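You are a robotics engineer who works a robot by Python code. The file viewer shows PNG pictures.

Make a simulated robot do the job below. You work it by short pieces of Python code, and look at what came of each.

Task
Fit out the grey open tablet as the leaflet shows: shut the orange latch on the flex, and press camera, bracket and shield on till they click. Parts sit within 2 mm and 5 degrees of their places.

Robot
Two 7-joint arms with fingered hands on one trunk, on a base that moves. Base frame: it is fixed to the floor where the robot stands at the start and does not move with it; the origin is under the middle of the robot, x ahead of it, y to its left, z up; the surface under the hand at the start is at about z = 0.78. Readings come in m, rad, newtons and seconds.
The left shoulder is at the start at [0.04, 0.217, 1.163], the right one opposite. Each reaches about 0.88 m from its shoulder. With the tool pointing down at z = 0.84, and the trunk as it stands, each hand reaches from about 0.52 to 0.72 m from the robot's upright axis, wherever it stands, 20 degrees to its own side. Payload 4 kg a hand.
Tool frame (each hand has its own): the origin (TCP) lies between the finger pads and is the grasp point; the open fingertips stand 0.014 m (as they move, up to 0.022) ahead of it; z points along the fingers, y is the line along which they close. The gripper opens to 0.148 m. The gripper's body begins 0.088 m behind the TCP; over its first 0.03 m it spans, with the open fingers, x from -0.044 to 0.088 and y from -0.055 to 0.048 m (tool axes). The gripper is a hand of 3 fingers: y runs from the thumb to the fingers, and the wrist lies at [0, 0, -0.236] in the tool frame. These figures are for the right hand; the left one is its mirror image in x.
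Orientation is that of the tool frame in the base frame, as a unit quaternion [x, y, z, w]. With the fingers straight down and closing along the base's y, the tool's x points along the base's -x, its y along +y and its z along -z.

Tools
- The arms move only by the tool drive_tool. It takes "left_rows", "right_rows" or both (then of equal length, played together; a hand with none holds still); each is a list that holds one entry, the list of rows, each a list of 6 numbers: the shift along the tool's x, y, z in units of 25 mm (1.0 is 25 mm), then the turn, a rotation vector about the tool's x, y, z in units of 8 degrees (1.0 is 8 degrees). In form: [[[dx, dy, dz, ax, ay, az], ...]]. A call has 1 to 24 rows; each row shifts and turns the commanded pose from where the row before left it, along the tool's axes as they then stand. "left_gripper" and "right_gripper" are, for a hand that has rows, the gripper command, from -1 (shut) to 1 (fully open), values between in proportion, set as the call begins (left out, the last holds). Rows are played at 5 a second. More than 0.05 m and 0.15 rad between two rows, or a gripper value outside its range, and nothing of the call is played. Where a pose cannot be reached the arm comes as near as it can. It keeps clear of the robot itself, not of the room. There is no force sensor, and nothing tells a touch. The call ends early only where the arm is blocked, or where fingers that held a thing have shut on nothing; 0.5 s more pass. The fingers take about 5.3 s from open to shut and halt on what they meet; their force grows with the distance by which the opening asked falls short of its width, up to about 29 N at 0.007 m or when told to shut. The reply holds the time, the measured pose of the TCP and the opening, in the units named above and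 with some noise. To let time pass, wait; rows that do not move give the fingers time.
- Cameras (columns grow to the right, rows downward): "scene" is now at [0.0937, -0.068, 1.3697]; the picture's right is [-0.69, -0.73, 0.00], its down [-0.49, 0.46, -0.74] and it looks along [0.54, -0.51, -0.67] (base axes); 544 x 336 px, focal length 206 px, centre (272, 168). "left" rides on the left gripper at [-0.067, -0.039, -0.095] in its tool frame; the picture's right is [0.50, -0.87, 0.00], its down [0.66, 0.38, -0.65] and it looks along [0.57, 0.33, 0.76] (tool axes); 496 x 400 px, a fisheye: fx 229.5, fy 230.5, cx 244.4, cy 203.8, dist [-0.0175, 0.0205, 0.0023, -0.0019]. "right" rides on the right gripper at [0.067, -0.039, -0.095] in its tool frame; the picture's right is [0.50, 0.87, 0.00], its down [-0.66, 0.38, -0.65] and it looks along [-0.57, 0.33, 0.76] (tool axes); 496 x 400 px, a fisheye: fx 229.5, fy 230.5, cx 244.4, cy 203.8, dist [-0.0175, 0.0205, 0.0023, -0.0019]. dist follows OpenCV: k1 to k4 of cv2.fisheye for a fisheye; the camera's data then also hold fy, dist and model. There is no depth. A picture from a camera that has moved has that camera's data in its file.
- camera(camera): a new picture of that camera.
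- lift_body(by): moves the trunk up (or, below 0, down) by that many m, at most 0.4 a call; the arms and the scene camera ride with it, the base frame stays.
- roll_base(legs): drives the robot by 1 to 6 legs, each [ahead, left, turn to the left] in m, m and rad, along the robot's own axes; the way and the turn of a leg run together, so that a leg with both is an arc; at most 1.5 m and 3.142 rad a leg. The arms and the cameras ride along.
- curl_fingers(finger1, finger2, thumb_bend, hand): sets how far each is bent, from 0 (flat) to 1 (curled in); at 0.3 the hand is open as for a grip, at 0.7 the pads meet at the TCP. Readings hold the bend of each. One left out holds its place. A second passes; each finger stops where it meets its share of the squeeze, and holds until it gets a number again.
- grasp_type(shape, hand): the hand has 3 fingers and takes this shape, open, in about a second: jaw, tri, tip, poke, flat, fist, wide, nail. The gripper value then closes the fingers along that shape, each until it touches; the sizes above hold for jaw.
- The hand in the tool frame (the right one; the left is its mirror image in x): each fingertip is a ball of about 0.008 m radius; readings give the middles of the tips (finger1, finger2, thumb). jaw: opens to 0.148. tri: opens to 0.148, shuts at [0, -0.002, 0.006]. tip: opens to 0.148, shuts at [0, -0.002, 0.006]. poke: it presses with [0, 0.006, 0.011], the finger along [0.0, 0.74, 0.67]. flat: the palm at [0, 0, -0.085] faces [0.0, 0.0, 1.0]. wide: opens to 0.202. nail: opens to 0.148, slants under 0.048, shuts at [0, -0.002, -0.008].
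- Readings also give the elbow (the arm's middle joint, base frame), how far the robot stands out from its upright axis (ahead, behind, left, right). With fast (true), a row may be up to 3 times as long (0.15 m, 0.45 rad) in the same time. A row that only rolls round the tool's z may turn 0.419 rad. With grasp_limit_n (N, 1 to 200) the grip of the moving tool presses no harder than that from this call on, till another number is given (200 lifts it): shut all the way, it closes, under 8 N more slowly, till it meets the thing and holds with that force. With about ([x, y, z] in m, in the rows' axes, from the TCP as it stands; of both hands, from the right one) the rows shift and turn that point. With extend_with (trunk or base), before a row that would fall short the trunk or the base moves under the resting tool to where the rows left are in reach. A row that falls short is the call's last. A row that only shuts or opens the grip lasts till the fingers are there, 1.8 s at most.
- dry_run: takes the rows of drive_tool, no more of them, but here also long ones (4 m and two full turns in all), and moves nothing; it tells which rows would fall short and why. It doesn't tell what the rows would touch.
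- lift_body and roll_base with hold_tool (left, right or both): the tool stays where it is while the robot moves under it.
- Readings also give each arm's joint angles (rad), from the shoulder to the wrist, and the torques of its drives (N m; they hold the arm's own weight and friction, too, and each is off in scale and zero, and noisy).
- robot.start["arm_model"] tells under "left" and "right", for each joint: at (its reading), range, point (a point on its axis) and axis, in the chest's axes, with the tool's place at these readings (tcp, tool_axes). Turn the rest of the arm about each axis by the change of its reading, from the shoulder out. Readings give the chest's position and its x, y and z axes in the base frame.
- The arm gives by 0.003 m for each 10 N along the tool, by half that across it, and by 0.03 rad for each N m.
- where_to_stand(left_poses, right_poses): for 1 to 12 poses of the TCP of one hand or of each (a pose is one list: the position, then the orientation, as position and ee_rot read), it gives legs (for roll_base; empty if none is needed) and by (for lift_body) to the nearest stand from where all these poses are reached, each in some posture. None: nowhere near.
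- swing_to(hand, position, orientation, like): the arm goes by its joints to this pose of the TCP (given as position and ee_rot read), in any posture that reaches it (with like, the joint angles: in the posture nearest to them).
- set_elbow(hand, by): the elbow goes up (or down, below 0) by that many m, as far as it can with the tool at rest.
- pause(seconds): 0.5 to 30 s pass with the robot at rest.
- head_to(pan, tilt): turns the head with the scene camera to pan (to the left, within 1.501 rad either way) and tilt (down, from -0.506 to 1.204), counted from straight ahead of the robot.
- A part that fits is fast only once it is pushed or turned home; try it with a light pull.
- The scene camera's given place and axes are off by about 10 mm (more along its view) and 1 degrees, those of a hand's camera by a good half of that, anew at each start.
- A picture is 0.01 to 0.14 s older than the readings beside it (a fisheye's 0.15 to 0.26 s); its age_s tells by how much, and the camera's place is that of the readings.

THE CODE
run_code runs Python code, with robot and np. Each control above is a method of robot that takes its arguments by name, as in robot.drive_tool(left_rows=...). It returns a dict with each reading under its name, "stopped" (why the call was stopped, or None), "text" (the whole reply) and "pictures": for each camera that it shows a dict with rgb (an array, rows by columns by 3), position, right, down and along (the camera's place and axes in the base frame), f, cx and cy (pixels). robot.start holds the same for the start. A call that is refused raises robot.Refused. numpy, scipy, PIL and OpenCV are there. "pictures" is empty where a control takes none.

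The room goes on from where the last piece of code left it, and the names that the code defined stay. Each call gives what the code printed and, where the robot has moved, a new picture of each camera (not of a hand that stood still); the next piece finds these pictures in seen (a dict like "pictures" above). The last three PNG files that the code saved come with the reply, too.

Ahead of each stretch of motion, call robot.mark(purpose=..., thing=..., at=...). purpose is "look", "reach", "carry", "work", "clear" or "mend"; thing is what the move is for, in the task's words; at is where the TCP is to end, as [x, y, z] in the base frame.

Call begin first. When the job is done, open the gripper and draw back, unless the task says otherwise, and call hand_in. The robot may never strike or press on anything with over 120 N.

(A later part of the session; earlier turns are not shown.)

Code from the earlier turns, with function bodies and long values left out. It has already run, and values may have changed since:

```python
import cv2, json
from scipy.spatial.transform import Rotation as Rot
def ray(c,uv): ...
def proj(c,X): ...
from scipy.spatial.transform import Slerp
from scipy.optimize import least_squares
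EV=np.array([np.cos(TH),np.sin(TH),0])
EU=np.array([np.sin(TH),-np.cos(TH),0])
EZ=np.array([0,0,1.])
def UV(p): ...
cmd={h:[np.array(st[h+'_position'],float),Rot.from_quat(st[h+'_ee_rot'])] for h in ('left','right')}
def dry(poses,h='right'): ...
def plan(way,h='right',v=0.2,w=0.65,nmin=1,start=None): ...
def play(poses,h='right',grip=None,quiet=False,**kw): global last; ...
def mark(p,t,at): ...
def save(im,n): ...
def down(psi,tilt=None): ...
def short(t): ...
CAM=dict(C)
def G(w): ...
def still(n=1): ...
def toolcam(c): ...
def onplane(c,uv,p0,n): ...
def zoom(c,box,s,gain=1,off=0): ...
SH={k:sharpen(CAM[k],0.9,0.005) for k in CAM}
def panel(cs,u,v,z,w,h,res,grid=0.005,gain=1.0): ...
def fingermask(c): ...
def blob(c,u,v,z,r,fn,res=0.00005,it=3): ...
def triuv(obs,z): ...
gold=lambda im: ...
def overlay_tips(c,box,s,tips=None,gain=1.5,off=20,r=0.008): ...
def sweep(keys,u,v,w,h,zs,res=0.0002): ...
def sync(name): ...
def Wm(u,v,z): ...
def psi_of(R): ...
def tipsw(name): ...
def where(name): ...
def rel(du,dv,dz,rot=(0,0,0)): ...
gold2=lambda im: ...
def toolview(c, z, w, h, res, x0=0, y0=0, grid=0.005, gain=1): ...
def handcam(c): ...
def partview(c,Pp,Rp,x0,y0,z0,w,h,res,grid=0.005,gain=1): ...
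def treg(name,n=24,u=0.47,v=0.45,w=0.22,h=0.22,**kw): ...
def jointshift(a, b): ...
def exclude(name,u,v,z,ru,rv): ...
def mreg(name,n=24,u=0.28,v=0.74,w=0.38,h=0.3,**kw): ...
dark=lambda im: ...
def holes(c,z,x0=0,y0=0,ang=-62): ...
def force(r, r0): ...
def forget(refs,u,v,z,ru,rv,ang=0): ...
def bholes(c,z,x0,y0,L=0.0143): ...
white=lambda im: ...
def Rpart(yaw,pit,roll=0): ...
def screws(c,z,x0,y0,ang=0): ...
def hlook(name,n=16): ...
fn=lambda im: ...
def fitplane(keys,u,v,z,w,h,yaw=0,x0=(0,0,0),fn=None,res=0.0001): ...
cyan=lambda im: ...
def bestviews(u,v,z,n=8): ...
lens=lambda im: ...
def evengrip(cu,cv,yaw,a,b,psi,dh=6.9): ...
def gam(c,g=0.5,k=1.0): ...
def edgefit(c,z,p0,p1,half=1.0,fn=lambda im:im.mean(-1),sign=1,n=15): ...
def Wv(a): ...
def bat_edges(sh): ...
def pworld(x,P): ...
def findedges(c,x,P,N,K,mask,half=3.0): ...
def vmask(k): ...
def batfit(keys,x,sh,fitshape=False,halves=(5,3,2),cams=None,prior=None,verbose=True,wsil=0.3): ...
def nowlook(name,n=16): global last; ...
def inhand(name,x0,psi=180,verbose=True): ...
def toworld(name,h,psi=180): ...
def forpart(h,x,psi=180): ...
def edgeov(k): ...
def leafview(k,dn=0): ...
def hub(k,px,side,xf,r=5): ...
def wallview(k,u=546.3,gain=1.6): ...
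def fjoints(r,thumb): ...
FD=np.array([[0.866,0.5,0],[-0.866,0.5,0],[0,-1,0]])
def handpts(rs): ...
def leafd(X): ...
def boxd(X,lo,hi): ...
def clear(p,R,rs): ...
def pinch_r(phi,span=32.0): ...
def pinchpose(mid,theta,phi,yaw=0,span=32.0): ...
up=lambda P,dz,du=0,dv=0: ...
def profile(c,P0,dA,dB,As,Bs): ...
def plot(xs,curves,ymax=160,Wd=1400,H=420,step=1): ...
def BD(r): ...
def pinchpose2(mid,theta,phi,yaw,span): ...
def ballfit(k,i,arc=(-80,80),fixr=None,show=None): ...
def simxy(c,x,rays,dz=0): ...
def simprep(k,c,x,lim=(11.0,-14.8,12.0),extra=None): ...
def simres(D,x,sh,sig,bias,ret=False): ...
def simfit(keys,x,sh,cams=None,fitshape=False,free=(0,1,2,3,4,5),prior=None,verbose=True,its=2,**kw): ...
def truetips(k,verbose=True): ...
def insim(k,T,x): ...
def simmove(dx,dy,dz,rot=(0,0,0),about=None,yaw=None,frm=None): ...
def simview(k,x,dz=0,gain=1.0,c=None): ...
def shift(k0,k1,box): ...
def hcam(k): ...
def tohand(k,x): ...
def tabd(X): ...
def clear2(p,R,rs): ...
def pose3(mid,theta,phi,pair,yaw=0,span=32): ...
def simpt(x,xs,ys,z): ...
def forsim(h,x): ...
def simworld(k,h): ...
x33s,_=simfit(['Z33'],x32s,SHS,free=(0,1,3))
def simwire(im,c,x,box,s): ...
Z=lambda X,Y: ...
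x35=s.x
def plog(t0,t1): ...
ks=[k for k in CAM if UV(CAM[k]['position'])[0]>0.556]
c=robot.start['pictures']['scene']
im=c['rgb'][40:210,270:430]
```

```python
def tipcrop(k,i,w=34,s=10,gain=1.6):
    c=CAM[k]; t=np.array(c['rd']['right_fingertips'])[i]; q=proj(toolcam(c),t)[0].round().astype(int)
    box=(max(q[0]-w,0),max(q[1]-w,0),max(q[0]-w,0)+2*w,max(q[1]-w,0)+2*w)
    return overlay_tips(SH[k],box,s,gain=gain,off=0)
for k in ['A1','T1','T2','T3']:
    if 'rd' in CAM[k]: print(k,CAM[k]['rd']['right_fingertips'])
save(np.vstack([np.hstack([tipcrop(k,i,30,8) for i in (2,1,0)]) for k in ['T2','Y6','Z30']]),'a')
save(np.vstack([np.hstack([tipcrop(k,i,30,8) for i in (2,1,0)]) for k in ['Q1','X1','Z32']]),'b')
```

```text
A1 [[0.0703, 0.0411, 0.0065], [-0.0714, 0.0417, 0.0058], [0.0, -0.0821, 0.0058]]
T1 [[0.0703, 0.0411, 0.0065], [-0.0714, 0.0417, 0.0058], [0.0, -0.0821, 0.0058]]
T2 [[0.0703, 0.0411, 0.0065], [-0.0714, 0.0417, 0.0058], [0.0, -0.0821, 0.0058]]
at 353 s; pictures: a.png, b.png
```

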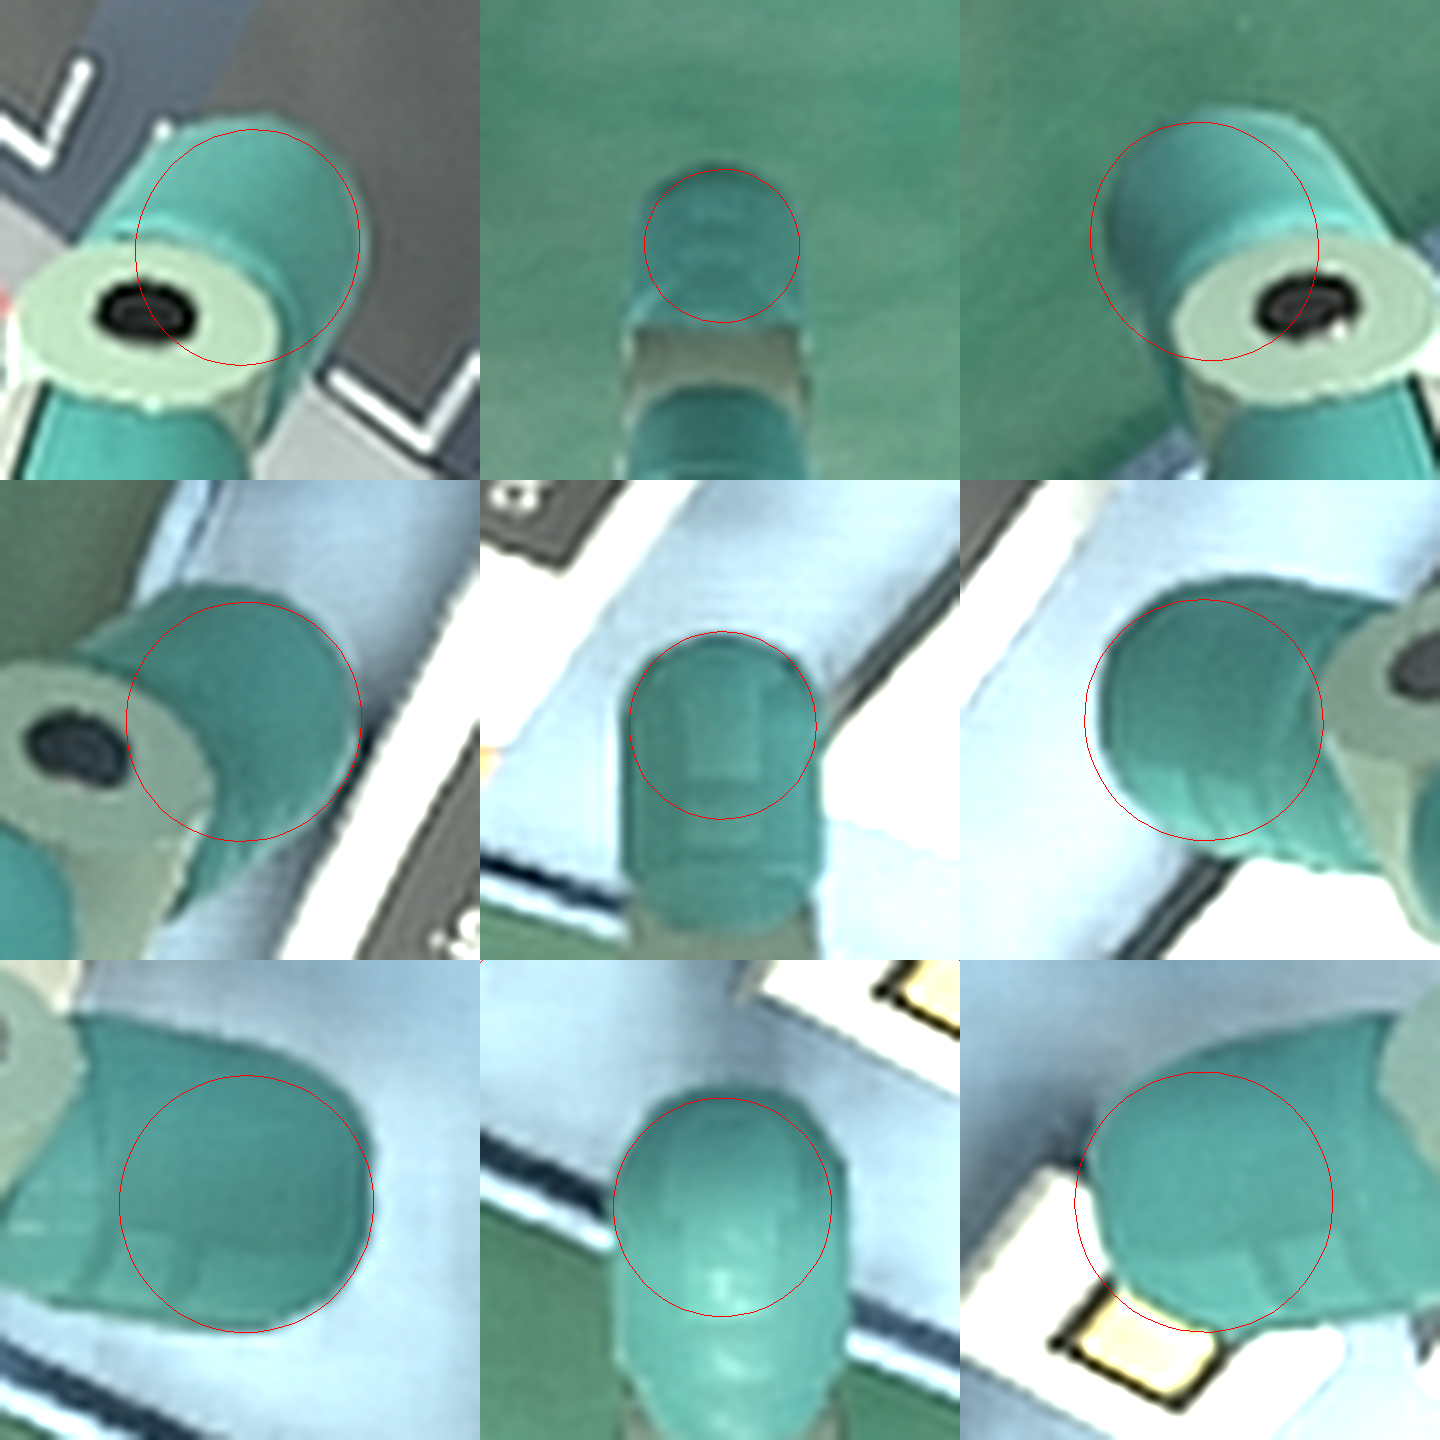

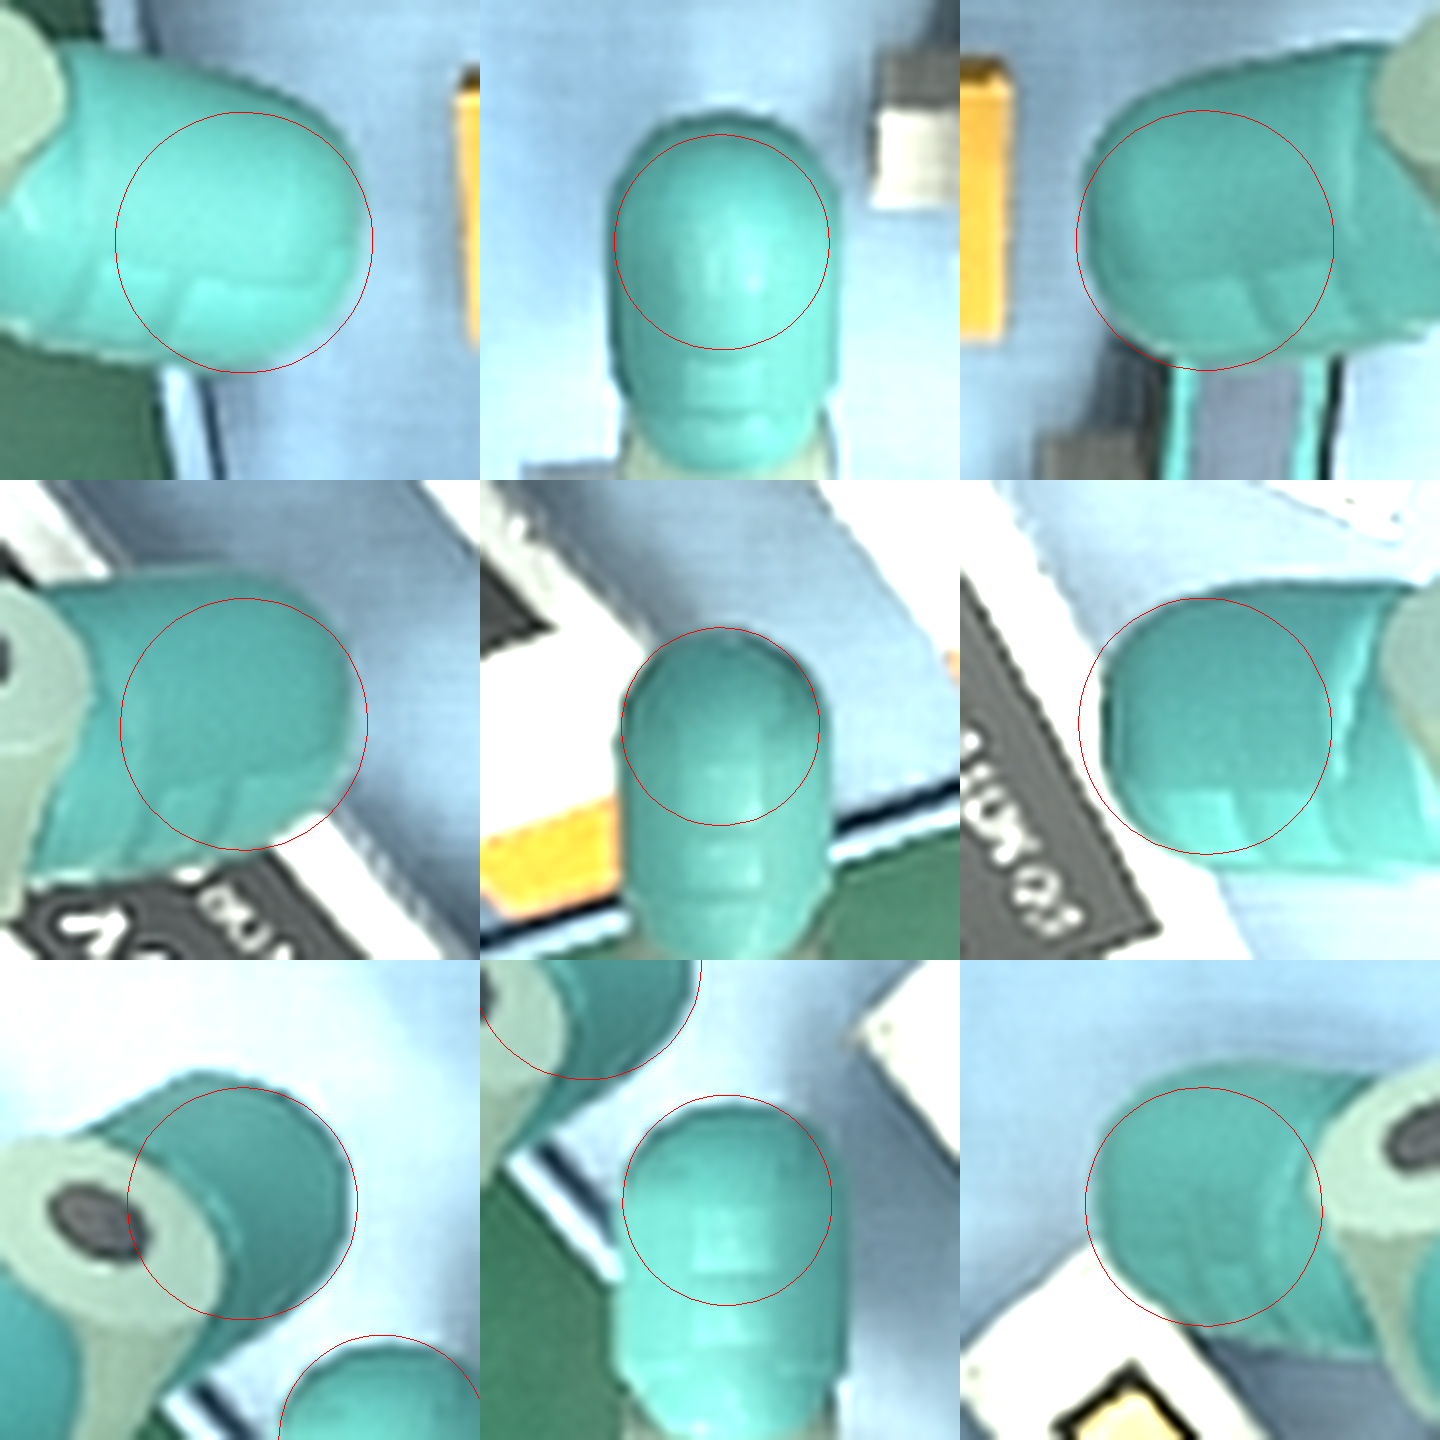

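```python
import time
print('Z31',CAM['Z31']['rd']['right_bend'],'Z32',CAM['Z32']['rd']['right_bend'])
for k in ['Z9','Z10','Z11','Z12','Z13','Z14','Z15']: print(k,tipsw(k).round(1).tolist())
def fj2(r,z,thumb):
    # finger joints for a tip at (r,z): distal angle grows as the tip is drawn in
    J=fjoints(max(r,0),thumb); a0=np.arctan2(J[2,0]-J[3,0],J[3,1]-J[2,1]); a=a0+np.radians((38 if thumb else 20))*(5.8-z)/14
    hub=np.array([r+22.7*np.sin(a),z-22.7*np.cos(a)]); b=np.array([33,-85.]); d=np.linalg.norm(hub-b); L=34.5 if thumb else 36.4
    x=(46**2-L**2+d*d)/(2*d); hh=np.sqrt(max(46**2-x*x,0)); e=(hub-b)/d
    return np.array([b,b+x*e+hh*np.array([e[1],-e[0]]),hub,[r,z]])
def handpts2(rz):
    P=[];Rd=[];nm=[]
    for i,(r,z) in enumerate(rz):
        J=fj2(r,z,i==2); J3=J[:,:1]*FD[i]+J[:,1:]*[0,0,1]
        for j,(ra,rb) in enumerate([(12,12),(11,9.5),(9,8)]):
            for t in np.linspace(0,1,9): P.append(J3[j]*(1-t)+J3[j+1]*t); Rd.append(ra*(1-t)+rb*t); nm.append('f%d.%d'%(i,j))
    for z,rr in [(-88,43),(-100,43),(-115,43),(-133,43),(-160,40),(-200,50),(-240,55),(-280,55)]:
        for a in np.radians(np.arange(0,360,15)): P.append([rr*np.cos(a),rr*np.sin(a),z]); Rd.append(5); nm.append('palm%d'%z)
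    P.append([73,-42,-104]); Rd.append(17); nm.append('cam')
    return np.array(P),np.array(Rd),nm
res=[]
for i in range(3):
  for j in range(3):
    if i==j: continue
    k=3-i-j
    for zj in (-8,-5,-2):
      for ri in np.arange(-2,16,2.):
        dz=5.8-zj; s2=17.2**2-dz**2; D=ri*ri-4*(ri*ri-s2)
        if D<0: continue
        rj=(-ri+np.sqrt(D))/2
        if rj<-2: continue
        rz=[None]*3; rz[i]=(ri,5.8); rz[j]=(rj,zj); rz[k]=(16,5.8)
        P,Rd,nm=handpts2(rz); A=ri*FD[i]+[0,0,5.8]; B=rj*FD[j]+[0,0,zj]
        R0=Rot.align_vectors([[0,0,1]],[(B-A)/np.linalg.norm(B-A)])[0]
        for yaw in range(0,360,10):
            R=Rot.from_euler('z',yaw,degrees=True)*R0; X0=R.apply(P-(A+B)/2); o=[]
            for dv in (-4,4):
                X=X0+[569.5,507+dv,809.25]; a=(leafd(X)-Rd).min()
                X=X0+[563.7,507+dv,809.25]; b=(np.minimum(np.minimum(tabd(X),boxd(X,[548,460,780],[554,482,809.6])),boxd(X,[285,355,780],[555.2,535.5,805.0]))-Rd).min(); t=(X[:,2]-Rd).min()-781
                zz=-R.apply([0,0,1])
                if a>2 and b>-0.3 and t>0: res.append((round(a,1),round(b,1),round(t,1),'low',i,'up',j,ri,round(rj,1),zj,dv,'lean',round(np.degrees(np.arccos(zz[2]))),'az(from -u to +v)',round(np.degrees(np.arctan2(zz[1],-zz[0]))),'cam',R.apply([67,-39,-95]-(A+B)/2).round().tolist()))
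print(len(res)); res.sort(key=lambda x:abs(x[14]))
for r_ in res[:25]: print(r_)
print('front side'); 
for r_ in [x for x in res if x[14]<0][:15]: print(r_)
```

```text
Z31 [0.64, 0.72, 0.68] Z32 [0.58, 0.66, 0.68]
Z9 [[209.6, 736.6, 793.9], [178.1, 714.5, 794.0], [173.9, 734.6, 805.5]]
Z10 [[209.5, 736.6, 793.7], [178.2, 715.7, 793.3], [173.8, 735.3, 804.7]]
Z11 [[207.6, 735.9, 794.4], [177.4, 716.7, 793.4], [172.1, 734.8, 804.2]]
Z12 [[207.2, 736.6, 794.3], [178.0, 715.6, 793.7], [172.8, 735.5, 804.4]]
Z13 [[205.5, 736.7, 793.2], [178.6, 715.6, 793.0], [173.6, 735.0, 803.5]]
Z14 [[205.3, 736.6, 793.9], [178.5, 715.6, 793.7], [173.5, 734.9, 804.4]]
Z15 [[202.1, 736.5, 793.5], [178.3, 716.2, 793.6], [173.7, 735.0, 804.5]]
170
(np.float64(12.2), np.float64(0.5), np.float64(5.3), 'low', 0, 'up', 2, np.float64(14.0), np.float64(-1.3), -5, -4, 'lean', 51, 'az(from -u to +v)', 95, 'cam', [-56.0, 103.0, 31.0])
(np.float64(19.2), np.float64(0.5), np.float64(5.3), 'low', 0, 'up', 2, np.float64(14.0), np.float64(-1.3), -5, 4, 'lean', 51, 'az(from -u to +v)', 95, 'cam', [-56.0, 103.0, 31.0])
(np.float64(6.0), np.float64(0.5), np.float64(5.3), 'low', 1, 'up', 0, np.float64(14.0), np.float64(-1.3), -5, -4, 'lean', 51, 'az(from -u to +v)', 95, 'cam', [-6.0, 22.0, 126.0])
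(np.float64(6.5), np.float64(0.5), np.float64(5.3), 'low', 1, 'up', 0, np.float64(14.0), np.float64(-1.3), -5, 4, 'lean', 51, 'az(from -u to +v)', 95, 'cam', [-6.0, 22.0, 126.0])
(np.float64(12.2), np.float64(0.5), np.float64(11.7), 'low', 2, 'up', 1, np.float64(14.0), np.float64(-1.3), -5, -4, 'lean', 51, 'az(from -u to +v)', 95, 'cam', [76.0, 84.0, 40.0])
(np.float64(19.2), np.float64(0.5), np.float64(11.7), 'low', 2, 'up', 1, np.float64(14.0), np.float64(-1.3), -5, 4, 'lean', 51, 'az(from -u to +v)', 95, 'cam', [76.0, 84.0, 40.0])
(np.float64(3.0), np.float64(0.5), np.float64(10.3), 'low', 0, 'up', 2, np.float64(10.0), np.float64(0.5), -8, -4, 'lean', 37, 'az(from -u to +v)', 98, 'cam', [-57.0, 89.0, 57.0])
(np.float64(9.9), np.float64(0.5), np.float64(10.3), 'low', 0, 'up', 2, np.float64(10.0), np.float64(0.5), -8, 4, 'lean', 37, 'az(from -u to +v)', 98, 'cam', [-57.0, 89.0, 57.0])
(np.float64(3.0), np.float64(0.5), np.float64(10.3), 'low', 1, 'up', 0, np.float64(10.0), np.float64(0.5), -8, -4, 'lean', 37, 'az(from -u to +v)', 98, 'cam', [3.0, -10.0, 124.0])
(np.float64(8.1), np.float64(0.5), np.float64(10.3), 'low', 1, 'up', 0, np.float64(10.0), np.float64(0.5), -8, 4, 'lean', 37, 'az(from -u to +v)', 98, 'cam', [3.0, -10.0, 124.0])
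(np.float64(3.0), np.float64(0.5), np.float64(11.7), 'low', 2, 'up', 1, np.float64(10.0), np.float64(0.5), -8, -4, 'lean', 37, 'az(from -u to +v)', 98, 'cam', [76.0, 76.0, 53.0])
(np.float64(9.9), np.float64(0.5), np.float64(11.7), 'low', 2, 'up', 1, np.float64(10.0), np.float64(0.5), -8, 4, 'lean', 37, 'az(from -u to +v)', 98, 'cam', [76.0, 76.0, 53.0])
(np.float64(17.4), np.float64(0.4), np.float64(5.1), 'low', 0, 'up', 2, np.float64(12.0), np.float64(2.4), -5, -4, 'lean', 51, 'az(from -u to +v)', 101, 'cam', [-53.0, 100.0, 43.0])
(np.float64(24.4), np.float64(0.4), np.float64(5.1), 'low', 0, 'up', 2, np.float64(12.0), np.float64(2.4), -5, 4, 'lean', 51, 'az(from -u to +v)', 101, 'cam', [-53.0, 100.0, 43.0])
(np.float64(17.4), np.float64(0.5), np.float64(11.2), 'low', 2, 'up', 1, np.float64(12.0), np.float64(2.4), -5, -4, 'lean', 51, 'az(from -u to +v)', 101, 'cam', [80.0, 88.0, 26.0])
(np.float64(24.4), np.float64(0.5), np.float64(11.2), 'low', 2, 'up', 1, np.float64(12.0), np.float64(2.4), -5, 4, 'lean', 51, 'az(from -u to +v)', 101, 'cam', [80.0, 88.0, 26.0])
(np.float64(19.4), np.float64(0.5), np.float64(0.0), 'low', 2, 'up', 1, np.float64(14.0), np.float64(2.4), -2, -4, 'lean', 63, 'az(from -u to +v)', 102, 'cam', [84.0, 89.0, 7.0])
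(np.float64(26.3), np.float64(0.5), np.float64(0.0), 'low', 2, 'up', 1, np.float64(14.0), np.float64(2.4), -2, 4, 'lean', 63, 'az(from -u to +v)', 102, 'cam', [84.0, 89.0, 7.0])
(np.float64(25.0), np.float64(-0.1), np.float64(0.4), 'low', 2, 'up', 1, np.float64(12.0), np.float64(5.3), -2, -4, 'lean', 63, 'az(from -u to +v)', 103, 'cam', [79.0, 96.0, -4.0])
(np.float64(31.9), np.float64(-0.1), np.float64(0.4), 'low', 2, 'up', 1, np.float64(12.0), np.float64(5.3), -2, 4, 'lean', 63, 'az(from -u to +v)', 103, 'cam', [79.0, 96.0, -4.0])
(np.float64(6.5), np.float64(0.5), np.float64(5.3), 'low', 0, 'up', 2, np.float64(14.0), np.float64(-1.3), -5, -4, 'lean', 51, 'az(from -u to +v)', 105, 'cam', [-38.0, 111.0, 31.0])
(np.float64(13.4), np.float64(0.5), np.float64(5.3), 'low', 0, 'up', 2, np.float64(14.0), np.float64(-1.3), -5, 4, 'lean', 51, 'az(from -u to +v)', 105, 'cam', [-38.0, 111.0, 31.0])
(np.float64(2.4), np.float64(0.5), np.float64(5.3), 'low', 1, 'up', 0, np.float64(14.0), np.float64(-1.3), -5, 4, 'lean', 51, 'az(from -u to +v)', 105, 'cam', [-2.0, 22.0, 126.0])
(np.float64(6.5), np.float64(0.5), np.float64(11.7), 'low', 2, 'up', 1, np.float64(14.0), np.float64(-1.3), -5, -4, 'lean', 51, 'az(from -u to +v)', 105, 'cam', [90.0, 70.0, 40.0])
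(np.float64(13.4), np.float64(0.5), np.float64(11.7), 'low', 2, 'up', 1, np.float64(14.0), np.float64(-1.3), -5, 4, 'lean', 51, 'az(from -u to +v)', 105, 'cam', [90.0, 70.0, 40.0])
front side
at 353 s; pictures: none, as the robot has not moved
```

```python
POSTS=[([141.5,688,784],[147.7,712,791.5]),([150,674,784],[188.5,680,791.5]),([234,674,784],[244,679,791.5]),([234,703,784],[244,709,791.5]),([127,759,784],[255,776,791.3]),([98,628,780],[101.5,872,789]),([98,628,780],[414,631,789]),([98,628,770],[414,872,784.1])]
def kitclear(p,R,rs,x=None):
    P,Rd,nm=handpts(rs); Xw=p+R.apply(P/1000); X=UV(Xw)*1000
    b=np.min([boxd(X,*B) for B in POSTS],0)-Rd; o=[round(b.min(),1),nm[b.argmin()]]
    if x is not None:
        S=UV(Rpart(*x[3:6]).inv().apply(Xw-Wm(*x[:3])))*1000
        a=np.minimum(boxd(S,[-8.87,-12.64,-1.6],[8.87,13.6,0]),boxd(S,[-9.8,13.6,-2.5],[9.8,14.9,1.1]))-Rd
        o+=[[round(float(a[27*i:27*i+27].min()),1) for i in range(3)]]
    return o
sync('Z35')
xs=np.array(x35); xs[2]-=1.5
e_=np.array([0.63,-0.78]); n_=np.array([0.78,0.63])
c0=xs[:2]+e_*(-3)+n_*(-1.2)
P1=(Wm(*c0,811),down(219))
Pm=(cmd['right'][0]+Wm(1.5,0,5),Slerp([0,1],Rot.concatenate([cmd['right'][1],P1[1]]))(0.25))
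ps=plan([Pm,P1],v=0.05,w=0.55)
print(len(ps),short(dry(ps)))
print(kitclear(*cmd['right'],[23.4,8.8,11.5],xs))
for i,(p,R) in enumerate(ps):
    t=(i+1)*0.2+0.3
    print(i,[kitclear(p,R,[24,min(24,8.8+s*t),min(24,11.5+s*t)],xs) for s in (4,14)])
```

```text
7 every row is in reach
[np.float64(3.6), 'f0.2', [0.8, 2.7, 3.4]]
0 [[np.float64(5.8), 'f1.2', [2.4, 4.1, 5.2]], [np.float64(4.2), 'f1.2', [2.4, 9.0, 9.7]]]
1 [[np.float64(6.5), 'f1.2', [4.7, 3.9, 5.9]], [np.float64(6.7), 'f1.2', [4.7, 10.8, 12.5]]]
2 [[np.float64(6.0), 'f1.2', [7.1, 4.0, 6.1]], [np.float64(7.7), 'f1.2', [7.1, 12.7, 14.7]]]
3 [[np.float64(5.7), 'f1.2', [9.2, 3.9, 5.7]], [np.float64(8.6), 'f1.2', [9.2, 14.1, 13.7]]]
4 [[np.float64(5.6), 'f1.2', [11.0, 3.7, 4.9]], [np.float64(7.3), 'f1.2', [11.0, 12.7, 12.2]]]
5 [[np.float64(5.8), 'f1.2', [12.1, 3.6, 4.3]], [np.float64(7.0), 'f1.2', [12.1, 11.5, 10.8]]]
6 [[np.float64(6.1), 'f1.2', [12.5, 3.9, 4.4]], [np.float64(7.0), 'f1.2', [12.5, 11.0, 10.1]]]
at 353 s; pictures: scene
```

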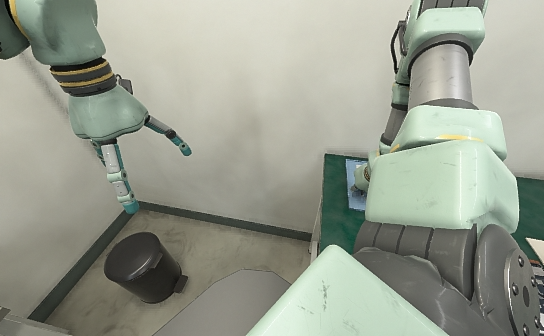

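```python
plog(250,256)
mark('mend','SIM tray',P1[0])
play(ps,grip=G(0.032))
mreg('Z36',24,u=0.22,v=0.74,w=0.3,h=0.3,prior=3)
box=(180,110,340,260)
im=overlay_tips(SH['Z36'],box,6); save(np.hstack([zoom(SH['Z36'],box,6,1.5,20),simwire(im,CAM['Z36'],xs,box,6)]),'a')
```

```text
251.8 fingers [408.3 422.8 821.9] open 0.0489 r [29.4 26.  46.5] z [5.2 5.4 6.5] [0.59, 0.6, 0.5] 
255.4 jaw [195.5 825.3 818. ] open 0.0631 r [38.4 39.4 38.9] z [5.6 5.7 5.6] [0.53, 0.53, 0.53] 

t 355.1 cmd [0.1439 0.7172 0.811 ] err mm [0.3 1.1 1.1] deg [ 0.43 -0.15 -0.18] open 0.0313 q [-0.482, 2.105, -0.803, 1.751, -0.714, 0.4, -0.436]
Z36 meas [ 0.2  1.4  1.1  7.6 -2.6 -0.4] cam [-1.4  0.9  1.2  5.2  0.  -1.1] open 0.0313
Z36 n 19 med px 0.2 corr [ 0.3  0.3 -0.5 -2.6 -0.1 -1.3] vs cmd [-0.3  1.4  0.6  3.8 -1.4 -2. ]
Z36 TCP [143.6 718.6 811.6] psi -141.1 z [ 0.001  0.004 -1.   ] tips [[20.9, 12.3, 5.6], [-20.9, 12.4, 6.6], [0.0, -24.2, 6.6]] tq [5.84, 16.48, 1.56, -1.7, -0.07, -0.16, 0.09]
at 356 s; pictures: scene, right, a.png
```

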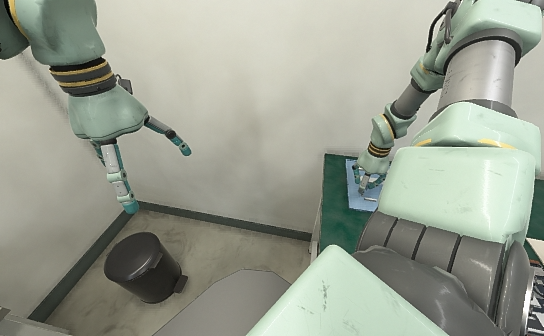

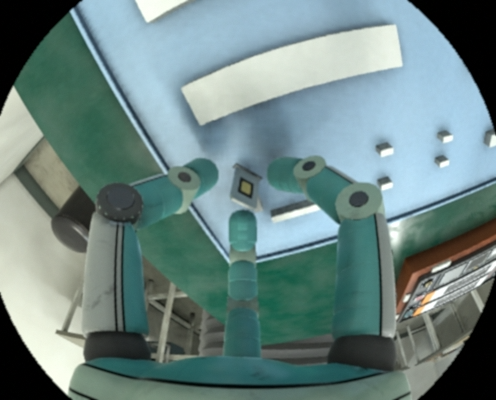

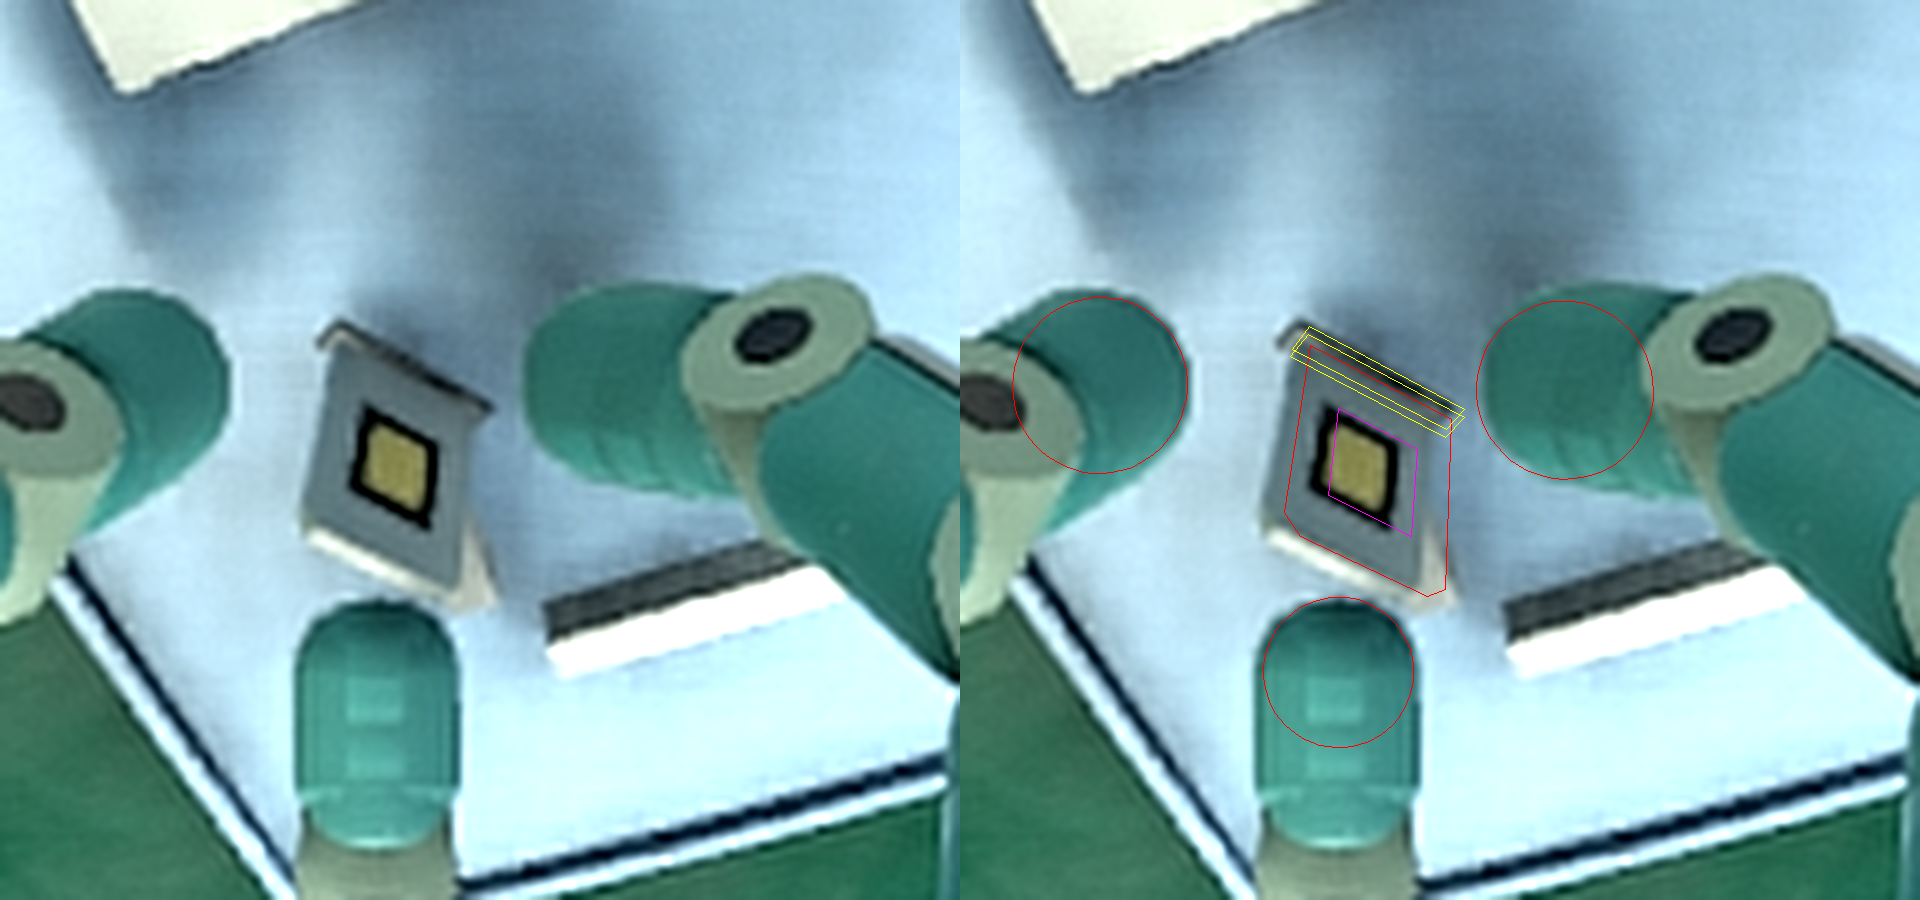

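```python
a=zoom(SH['Z36'],(222,156,274,218),16,1.7,30); b=zoom(SH['Z35'],(232,160,284,222),16,1.7,20)
save(np.hstack([a,b]),'a')
```

```text
at 356 s; pictures: a.png
```

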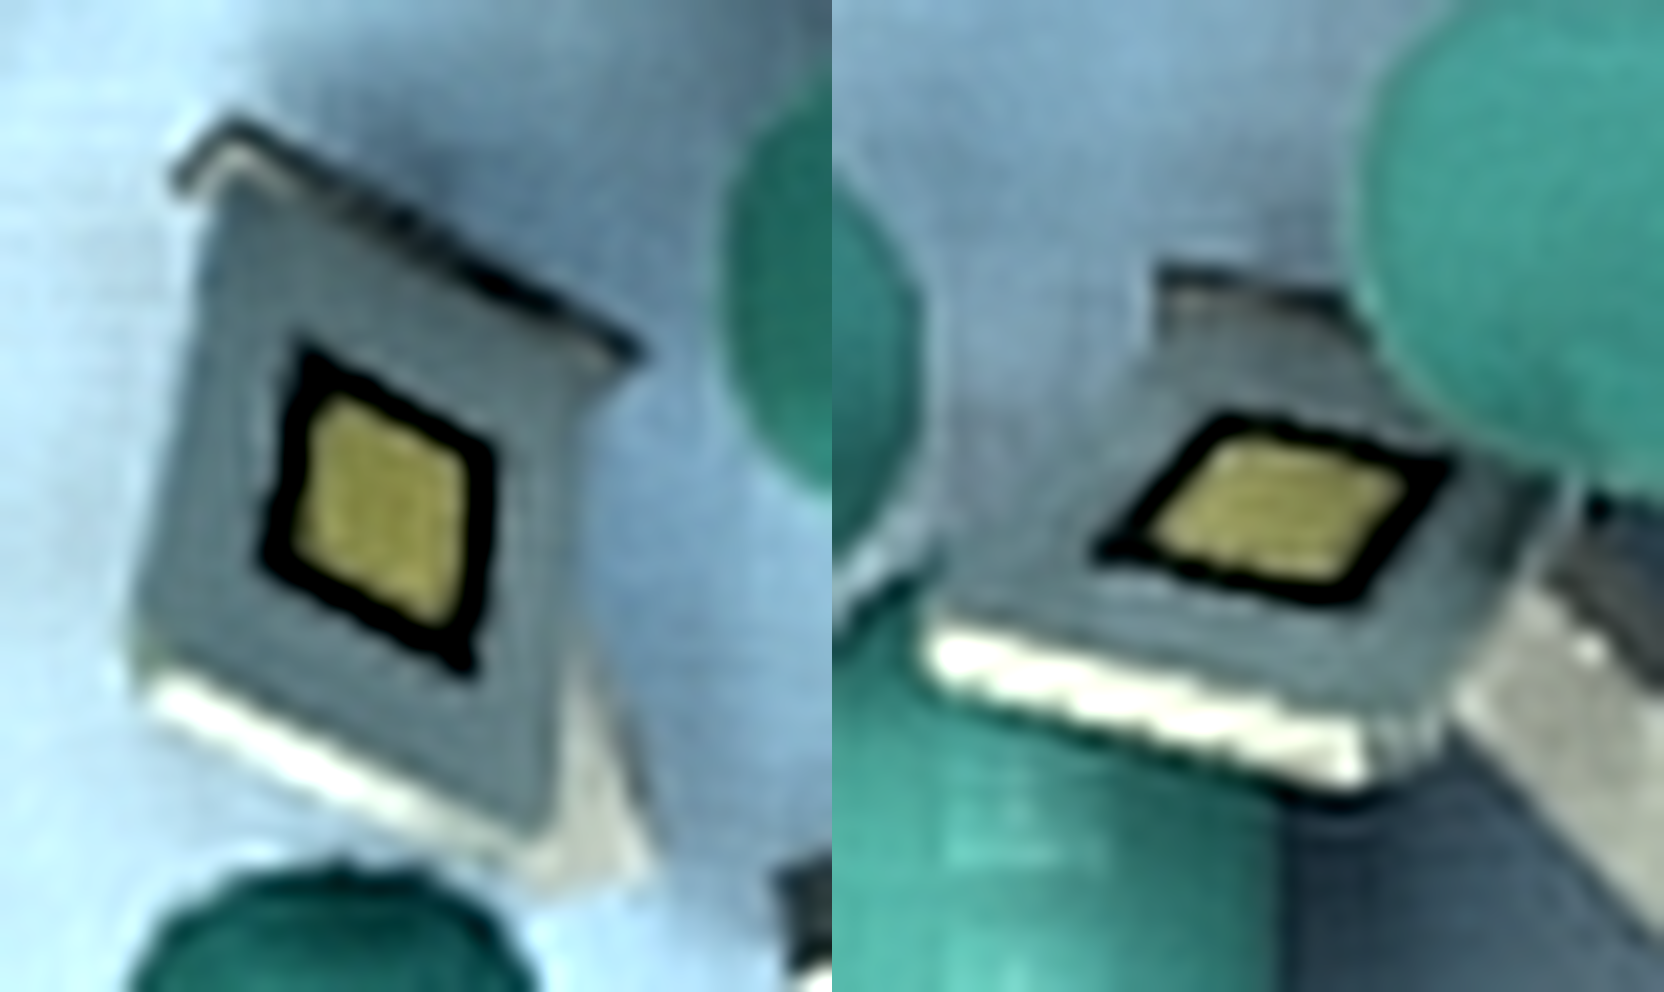

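```python
zp=lambda X,Y,b,s=16:[(X+.5)/s-.5+b[0],(Y+.5)/s-.5+b[1]]
def pts_model(s):
    t,zt,zb,y0,y1,fa=s
    A=[(-4.73,6.22,.1),(4.73,6.22,.1),(4.73,-6.22,.1),(-4.73,-6.22,.1),(-6.95,-12.64,0),(6.95,-12.64,0),(-6.95,-12.64,-t),(-fa,y1,zt),(-fa,y1,zb),(fa,y1,zt),(-fa,y0,zt)]
    B=A[:7]+[(6.95,-12.64,-t),(-fa,y1,zt)]
    return A,B
oA=np.array([zp(*p,(222,156)) for p in [(298,338),(497,440),(478,683),(256,560),(162,668),(520,852),(140,703),(230,112),(168,180),(650,345),(232,140)]])
oB=np.array([zp(p[0]-832,p[1],(232,160)) for p in [(1222,408),(1462,455),(1355,610),(1083,557),(935,618),(1375,718),(925,678),(1372,792),(1160,265)]])
def f(y):
    A,B=pts_model(y[6:]); return np.r_[(proj(CAM['Z36'],pworld(y[:6],A))-oA).ravel(),(proj(CAM['Z35'],pworld(y[:6],B))-oB).ravel()]
s=least_squares(f,np.r_[xs,1.5,1.1,-2.5,13.6,14.9,9.8]); print(s.x.round(2),s.fun.std())
for k,o,j in (('Z36',oA,0),('Z35',oB,1)):
    s1=least_squares(lambda y:(proj(CAM[k],pworld(y,pts_model(s.x[6:])[j]))-o).ravel(),s.x[:6]); print(k,s1.x.round(2),s1.fun.std())
    if j==0: x36=s1.x.copy()
    else: x35b=s1.x.copy()
from scipy.ndimage import gaussian_filter
def boxh(lo,hi): return [((1,0,0),hi[0]),((-1,0,0),-lo[0]),((0,1,0),hi[1]),((0,-1,0),-lo[1]),((0,0,1),hi[2]),((0,0,-1),-lo[2])]
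def simsolid(g):
    a,b,ch,t,zt,zb,y0,y1,fa,ca,cb,ga,gb,cz=g
    return [boxh((-a,-b,-t),(a,y0+.1,0))+[((1,-1,0),a+b-ch),((-1,-1,0),a+b-ch)],boxh((-fa,y0,zb),(fa,y1,zt)),boxh((-ca,-cb,-.5),(ca,cb,cz)),boxh((-ga,-gb,-.5),(ga,gb,cz+.01))]
def cast(o,D,solids):
    best=np.full(len(D),1e9); lab=np.zeros(len(D),int)
    for si,H in enumerate(solids):
        N=np.array([h_[0] for h_ in H],float); d=np.array([h_[1] for h_ in H],float); den=D@N.T; num=d-N@o
        with np.errstate(divide='ignore',invalid='ignore'): t=num/den
        tin=np.where(den<0,t,-1e9); j=tin.argmax(1); t0=tin.max(1); t1=np.where(den>0,t,1e9).min(1); hit=(t0<t1)&(t0<best)
        best[hit]=t0[hit]; lab[hit]=10*(si+1)+j[hit]
    return lab,best
def fingm(im,dil=7):
    fm=((im[...,1]-im[...,0])>0.30*im[...,1])&(im[...,2]<im[...,1]*1.06)&(im[...,2]>im[...,1]*0.80)&(im[...,1]>30)
    return cv2.dilate(cv2.morphologyEx(fm.astype(np.uint8),cv2.MORPH_OPEN,np.ones((7,7),np.uint8)),cv2.getStructuringElement(cv2.MORPH_ELLIPSE,(dil,dil)))>0
SS=5
def rprep(k,c,box):
    x0,y0,x1,y1=box; rs=np.random.RandomState(0); gx,gy=np.meshgrid(x0-.5+(np.arange((x1-x0)*SS)+.5)/SS,y0-.5+(np.arange((y1-y0)*SS)+.5)/SS)
    gx=gx+(rs.rand(*gx.shape)-.5)/SS; gy=gy+(rs.rand(*gx.shape)-.5)/SS
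    return dict(c=c,box=box,rays=ray(c,np.stack([gx.ravel(),gy.ravel()],1)),shape=gx.shape,I=CAM[k]['rgbf'][y0:y1,x0:x1].astype(float),m=~fingm(CAM[k]['rgbf'])[y0:y1,x0:x1])
def cover(D,x,solids,sig,labs=None):
    Rm=Rpart(*x[3:6]).as_matrix()@np.stack([EU,EV,EZ],1); o=(D['c']['position']-Wm(*x[:3]))@Rm*1000
    lab=cast(o,D['rays']@Rm,solids)[0].reshape(D['shape']); lab[lab//10==3]=34; lab[lab//10==4]=44
    if labs is None: labs=[l for l in np.unique(lab) if (lab==l).sum()>1.0*SS*SS]
    return labs,[gaussian_filter((lab==l).astype(np.float32),sig*SS)[SS//2::SS,SS//2::SS] for l in labs]
def rres(D,x,solids,sig,ret=False,gam=1.0):
    labs,M=cover(D,x,solids,sig,D['labs']); m=D['m']; yy,xx=np.nonzero(m); X=(xx-xx.mean())/20; Y=(yy-yy.mean())/20
    P=lambda n:[X**i*Y**j for i in range(n+1) for j in range(n+1-i)]
    A=np.stack([Mi[m]*t for l,Mi,n in zip(labs,M,D['ord']) for t in P(n)],1); I=D['I'][m]; L=(I/255)**gam
    co=np.linalg.solve(A.T@A+1e-3*np.eye(A.shape[1]),A.T@L); pr=np.clip(A@co,1e-4,9)**(1/gam)*255
    if ret: o=D['I']*0; o[m]=pr; return o
    return (pr-I).ravel()
def sprep(k,c,x,g,grow=7,cut=None):
    q=proj(c,pworld(x,[[i*10,j,l] for i in(-1,1) for j in(-13,15) for l in (-3,1.5)])); lo=q.min(0).astype(int)-7; hi=q.max(0).astype(int)+8
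    D=rprep(k,c,(*lo,*hi)); labs,M=cover(D,x,simsolid(g),0.9); D['labs']=labs
    D['m']&=cv2.dilate((M[0]<0.5).astype(np.uint8),cv2.getStructuringElement(cv2.MORPH_ELLIPSE,(grow,grow)))>0
    for poly in cut or []:
        mm=np.ones(D['m'].shape,np.uint8); cv2.fillPoly(mm,[(np.array(poly)-lo).round().astype(np.int32)],0); D['m']&=mm>0
    D['ord']=[4 if l==0 else 3 if l==14 else 1 if Mi.sum()>25 and l!=34 else 0 for l,Mi in zip(labs,M)]
    return D
def gn(f,y,step,its=6,c=8.0):
    y=np.array(y,float); step=np.array(step,float)
    for it in range(its):
        r=f(y); w=1/np.sqrt(np.sqrt(1+(r/c)**2)); J=np.stack([(f(y+step*e)-f(y-step*e))/2 for e in np.eye(len(y))],1)*w[:,None]
        d=np.linalg.solve(J.T@J+0.5*np.eye(len(y)),-J.T@(r*w)); y=y+d*step
        if np.abs(d).max()<0.1: break
    return y,np.sqrt(np.diag(np.linalg.inv(J.T@J+1e-3*np.eye(len(y)))))*step*r.std()*3,r.std()
GS=np.array([8.87,12.64,1.92,*s.x[6:],4.73,6.22,3.27,4.28,0.1])
D=sprep('Z36',CAM['Z36'],x36,GS,cut=[[zp(*p,(222,156)) for p in [(560,590),(700,600),(700,950),(440,950),(440,800),(530,790)]]])
fr=[0,1,3,4,5,6,7,8,11,12]
def f(y):
    g=GS.copy(); g[fr]=y[7:]; return np.r_[rres(D,y[:6],simsolid(g),y[6]),(g-GS)[[0,1]]/0.05*15]
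t0=time.time(); y,sd,rms=gn(f,np.r_[x36,0.9,GS[fr]],[.1,.1,.1,.5,.5,.5,.05]+[.1]*len(fr)); print(y.round(2),sd.round(2),rms,time.time()-t0)
g=GS.copy(); g[fr]=y[7:]; pr=rres(D,y[:6],simsolid(g),y[6],True)
save(cv2.resize(np.clip(np.hstack([D['I'],pr,128+(pr-D['I'])*D['m'][...,None]*6]),0,255).astype(np.uint8),None,fx=10,fy=10,interpolation=cv2.INTER_NEAREST),'a')
```

```text
[145.01 715.66 797.81 -54.9  -80.24  -0.87   2.22   1.72  -2.72  12.62  14.21  10.02] 0.6124321932296399
Z36 [145.42 717.07 800.04 -59.85 -80.23  -5.55] 0.3282194199689312
Z35 [148.28 715.36 804.45 -50.35 -82.99   3.29] 0.41025069343758147
[145.28 716.7  799.75 -54.47 -80.71  -0.29   1.03   8.89  12.64   1.84   1.51  -2.41  14.03  14.11   9.75   3.27   4.46] [ 0.06  0.14  0.21  1.49  0.31  1.57  0.04  0.05  0.05  0.18 50.45 50.45  0.18  0.17 50.45  0.06  0.08] 5.317720030215434 13.736252784729004
at 356 s; pictures: a.png
```

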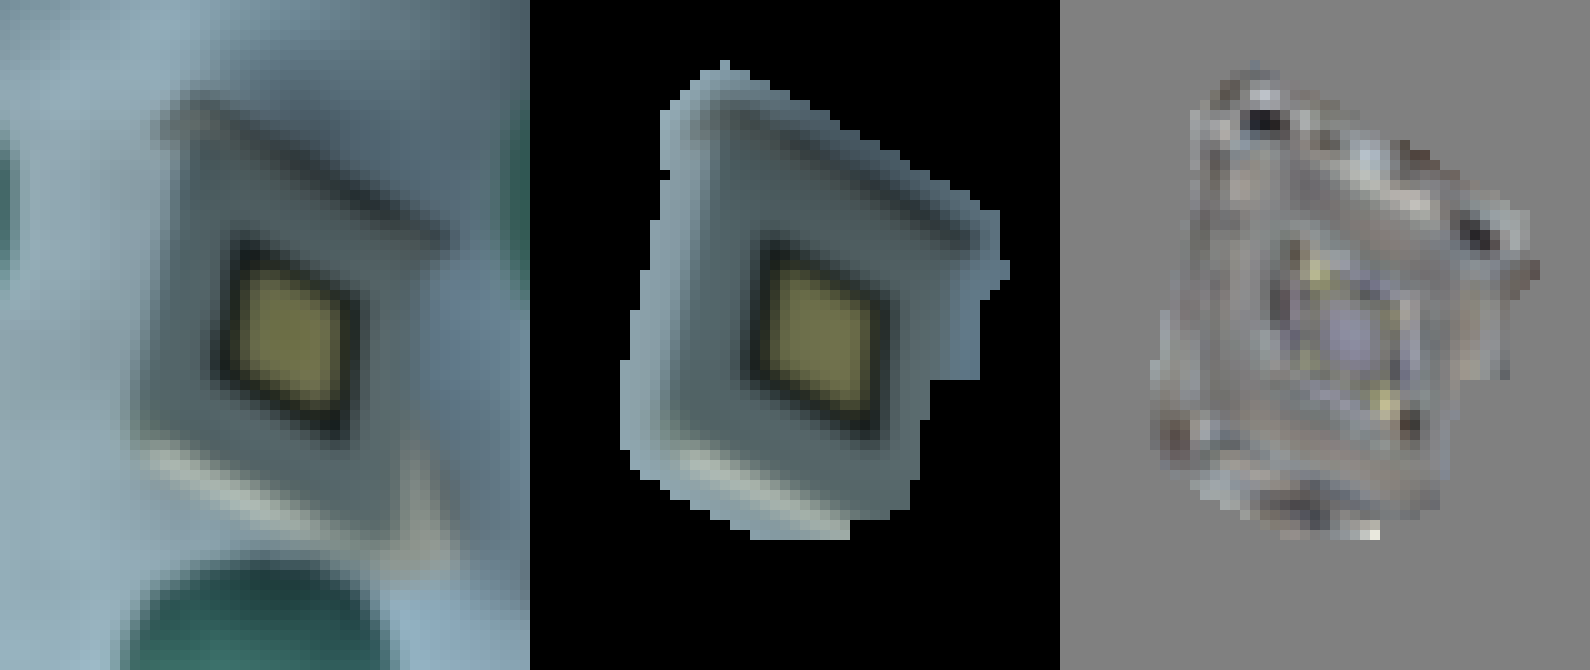

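```python
def gfull(p):
    a,b,ch,t,lip,y0,ft,fa,ca,cb,ga,gb,cz=p; return np.array([a,b,ch,t,lip,-t-lip,y0,y0+ft,fa,ca,cb,ga,gb,cz])
p0=np.array([9.0,12.8,1.95,2.0,1.1,12.9,1.3,10.0,4.8,6.3,3.32,4.4,0.1])
xa=s.x[:6].copy(); xb=np.array(x33s)
cut36=[[zp(*p,(222,156)) for p in [(560,590),(700,600),(700,950),(440,950),(440,800),(530,790)]]]
cut35=[[zp(p[0]-832,p[1],(232,160)) for p in [(1500,440),(1664,440),(1664,900),(1380,900),(1400,700)]]]
Ds=[sprep('Z36',CAM['Z36'],xa,gfull(p0),9,cut36),sprep('Z35',CAM['Z35'],xa,gfull(p0),9,cut35),sprep('Z33',CAM['Z33'],xb,gfull(p0),9)]
def mk(gam):
    def f(y):
        so=simsolid(gfull(y[19:])); return np.r_[rres(Ds[0],y[:6],so,y[18],gam=gam),rres(Ds[1],y[6:12],so,y[18],gam=gam),rres(Ds[2],y[12:18],so,y[18],gam=gam),(y[19:]-p0)/0.4*15,(y[:6]-y[6:12])/np.array([.4,.4,.4,1,1,1])*15]
    return f
y0_=np.r_[xa,xa,xb,0.95,p0]; st=[.1,.1,.1,.5,.5,.5]*3+[.05]+[.1]*13
t0=time.time(); y1_,sd,rms=gn(mk(1.0),y0_,st,its=4); print(y1_.round(2),sd.round(2),rms,time.time()-t0)
print([round(mk(g_)(y1_).std(),2) for g_ in (1.0,1.5,2.2)])
def showfit(Ds,xs_,g,sig,gam=1.0):
    ims=[]
    for D,x in zip(Ds,xs_):
        pr=rres(D,x,simsolid(g),sig,True,gam); im=np.clip(np.hstack([D['I'],pr,128+(pr-D['I'])*D['m'][...,None]*6]),0,255).astype(np.uint8); ims.append(im)
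    w=max(i.shape[1] for i in ims); return cv2.resize(np.vstack([np.pad(i,((0,0),(0,w-i.shape[1]),(0,0))) for i in ims]),None,fx=7,fy=7,interpolation=cv2.INTER_NEAREST)
save(showfit(Ds,[y1_[:6],y1_[6:12],y1_[12:18]],gfull(y1_[19:]),y1_[18]),'a')
```

```text
[144.77 715.39 797.78 -53.75 -79.39   0.72 145.19 715.64 797.94 -53.89 -79.69   0.7  143.81 699.79 793.    -2.18   0.05  -1.41   1.01   9.01  12.71
   1.83   2.34   0.92  13.6    1.59   9.97   4.79   6.24   3.31   4.32   0.09] [0.03 0.08 0.12 0.6  0.21 0.66 0.06 0.02 0.11 0.69 0.22 0.71 0.03 0.01 0.06 0.13 0.3  0.27 0.01 0.03 0.07 0.07 0.09 0.08 0.1  0.12 0.05 0.02 0.02
 0.02 0.02 0.  ] 3.4161418744027268 54.87788987159729
[np.float64(3.39), np.float64(3.91), np.float64(7.03)]
at 356 s; pictures: a.png
```

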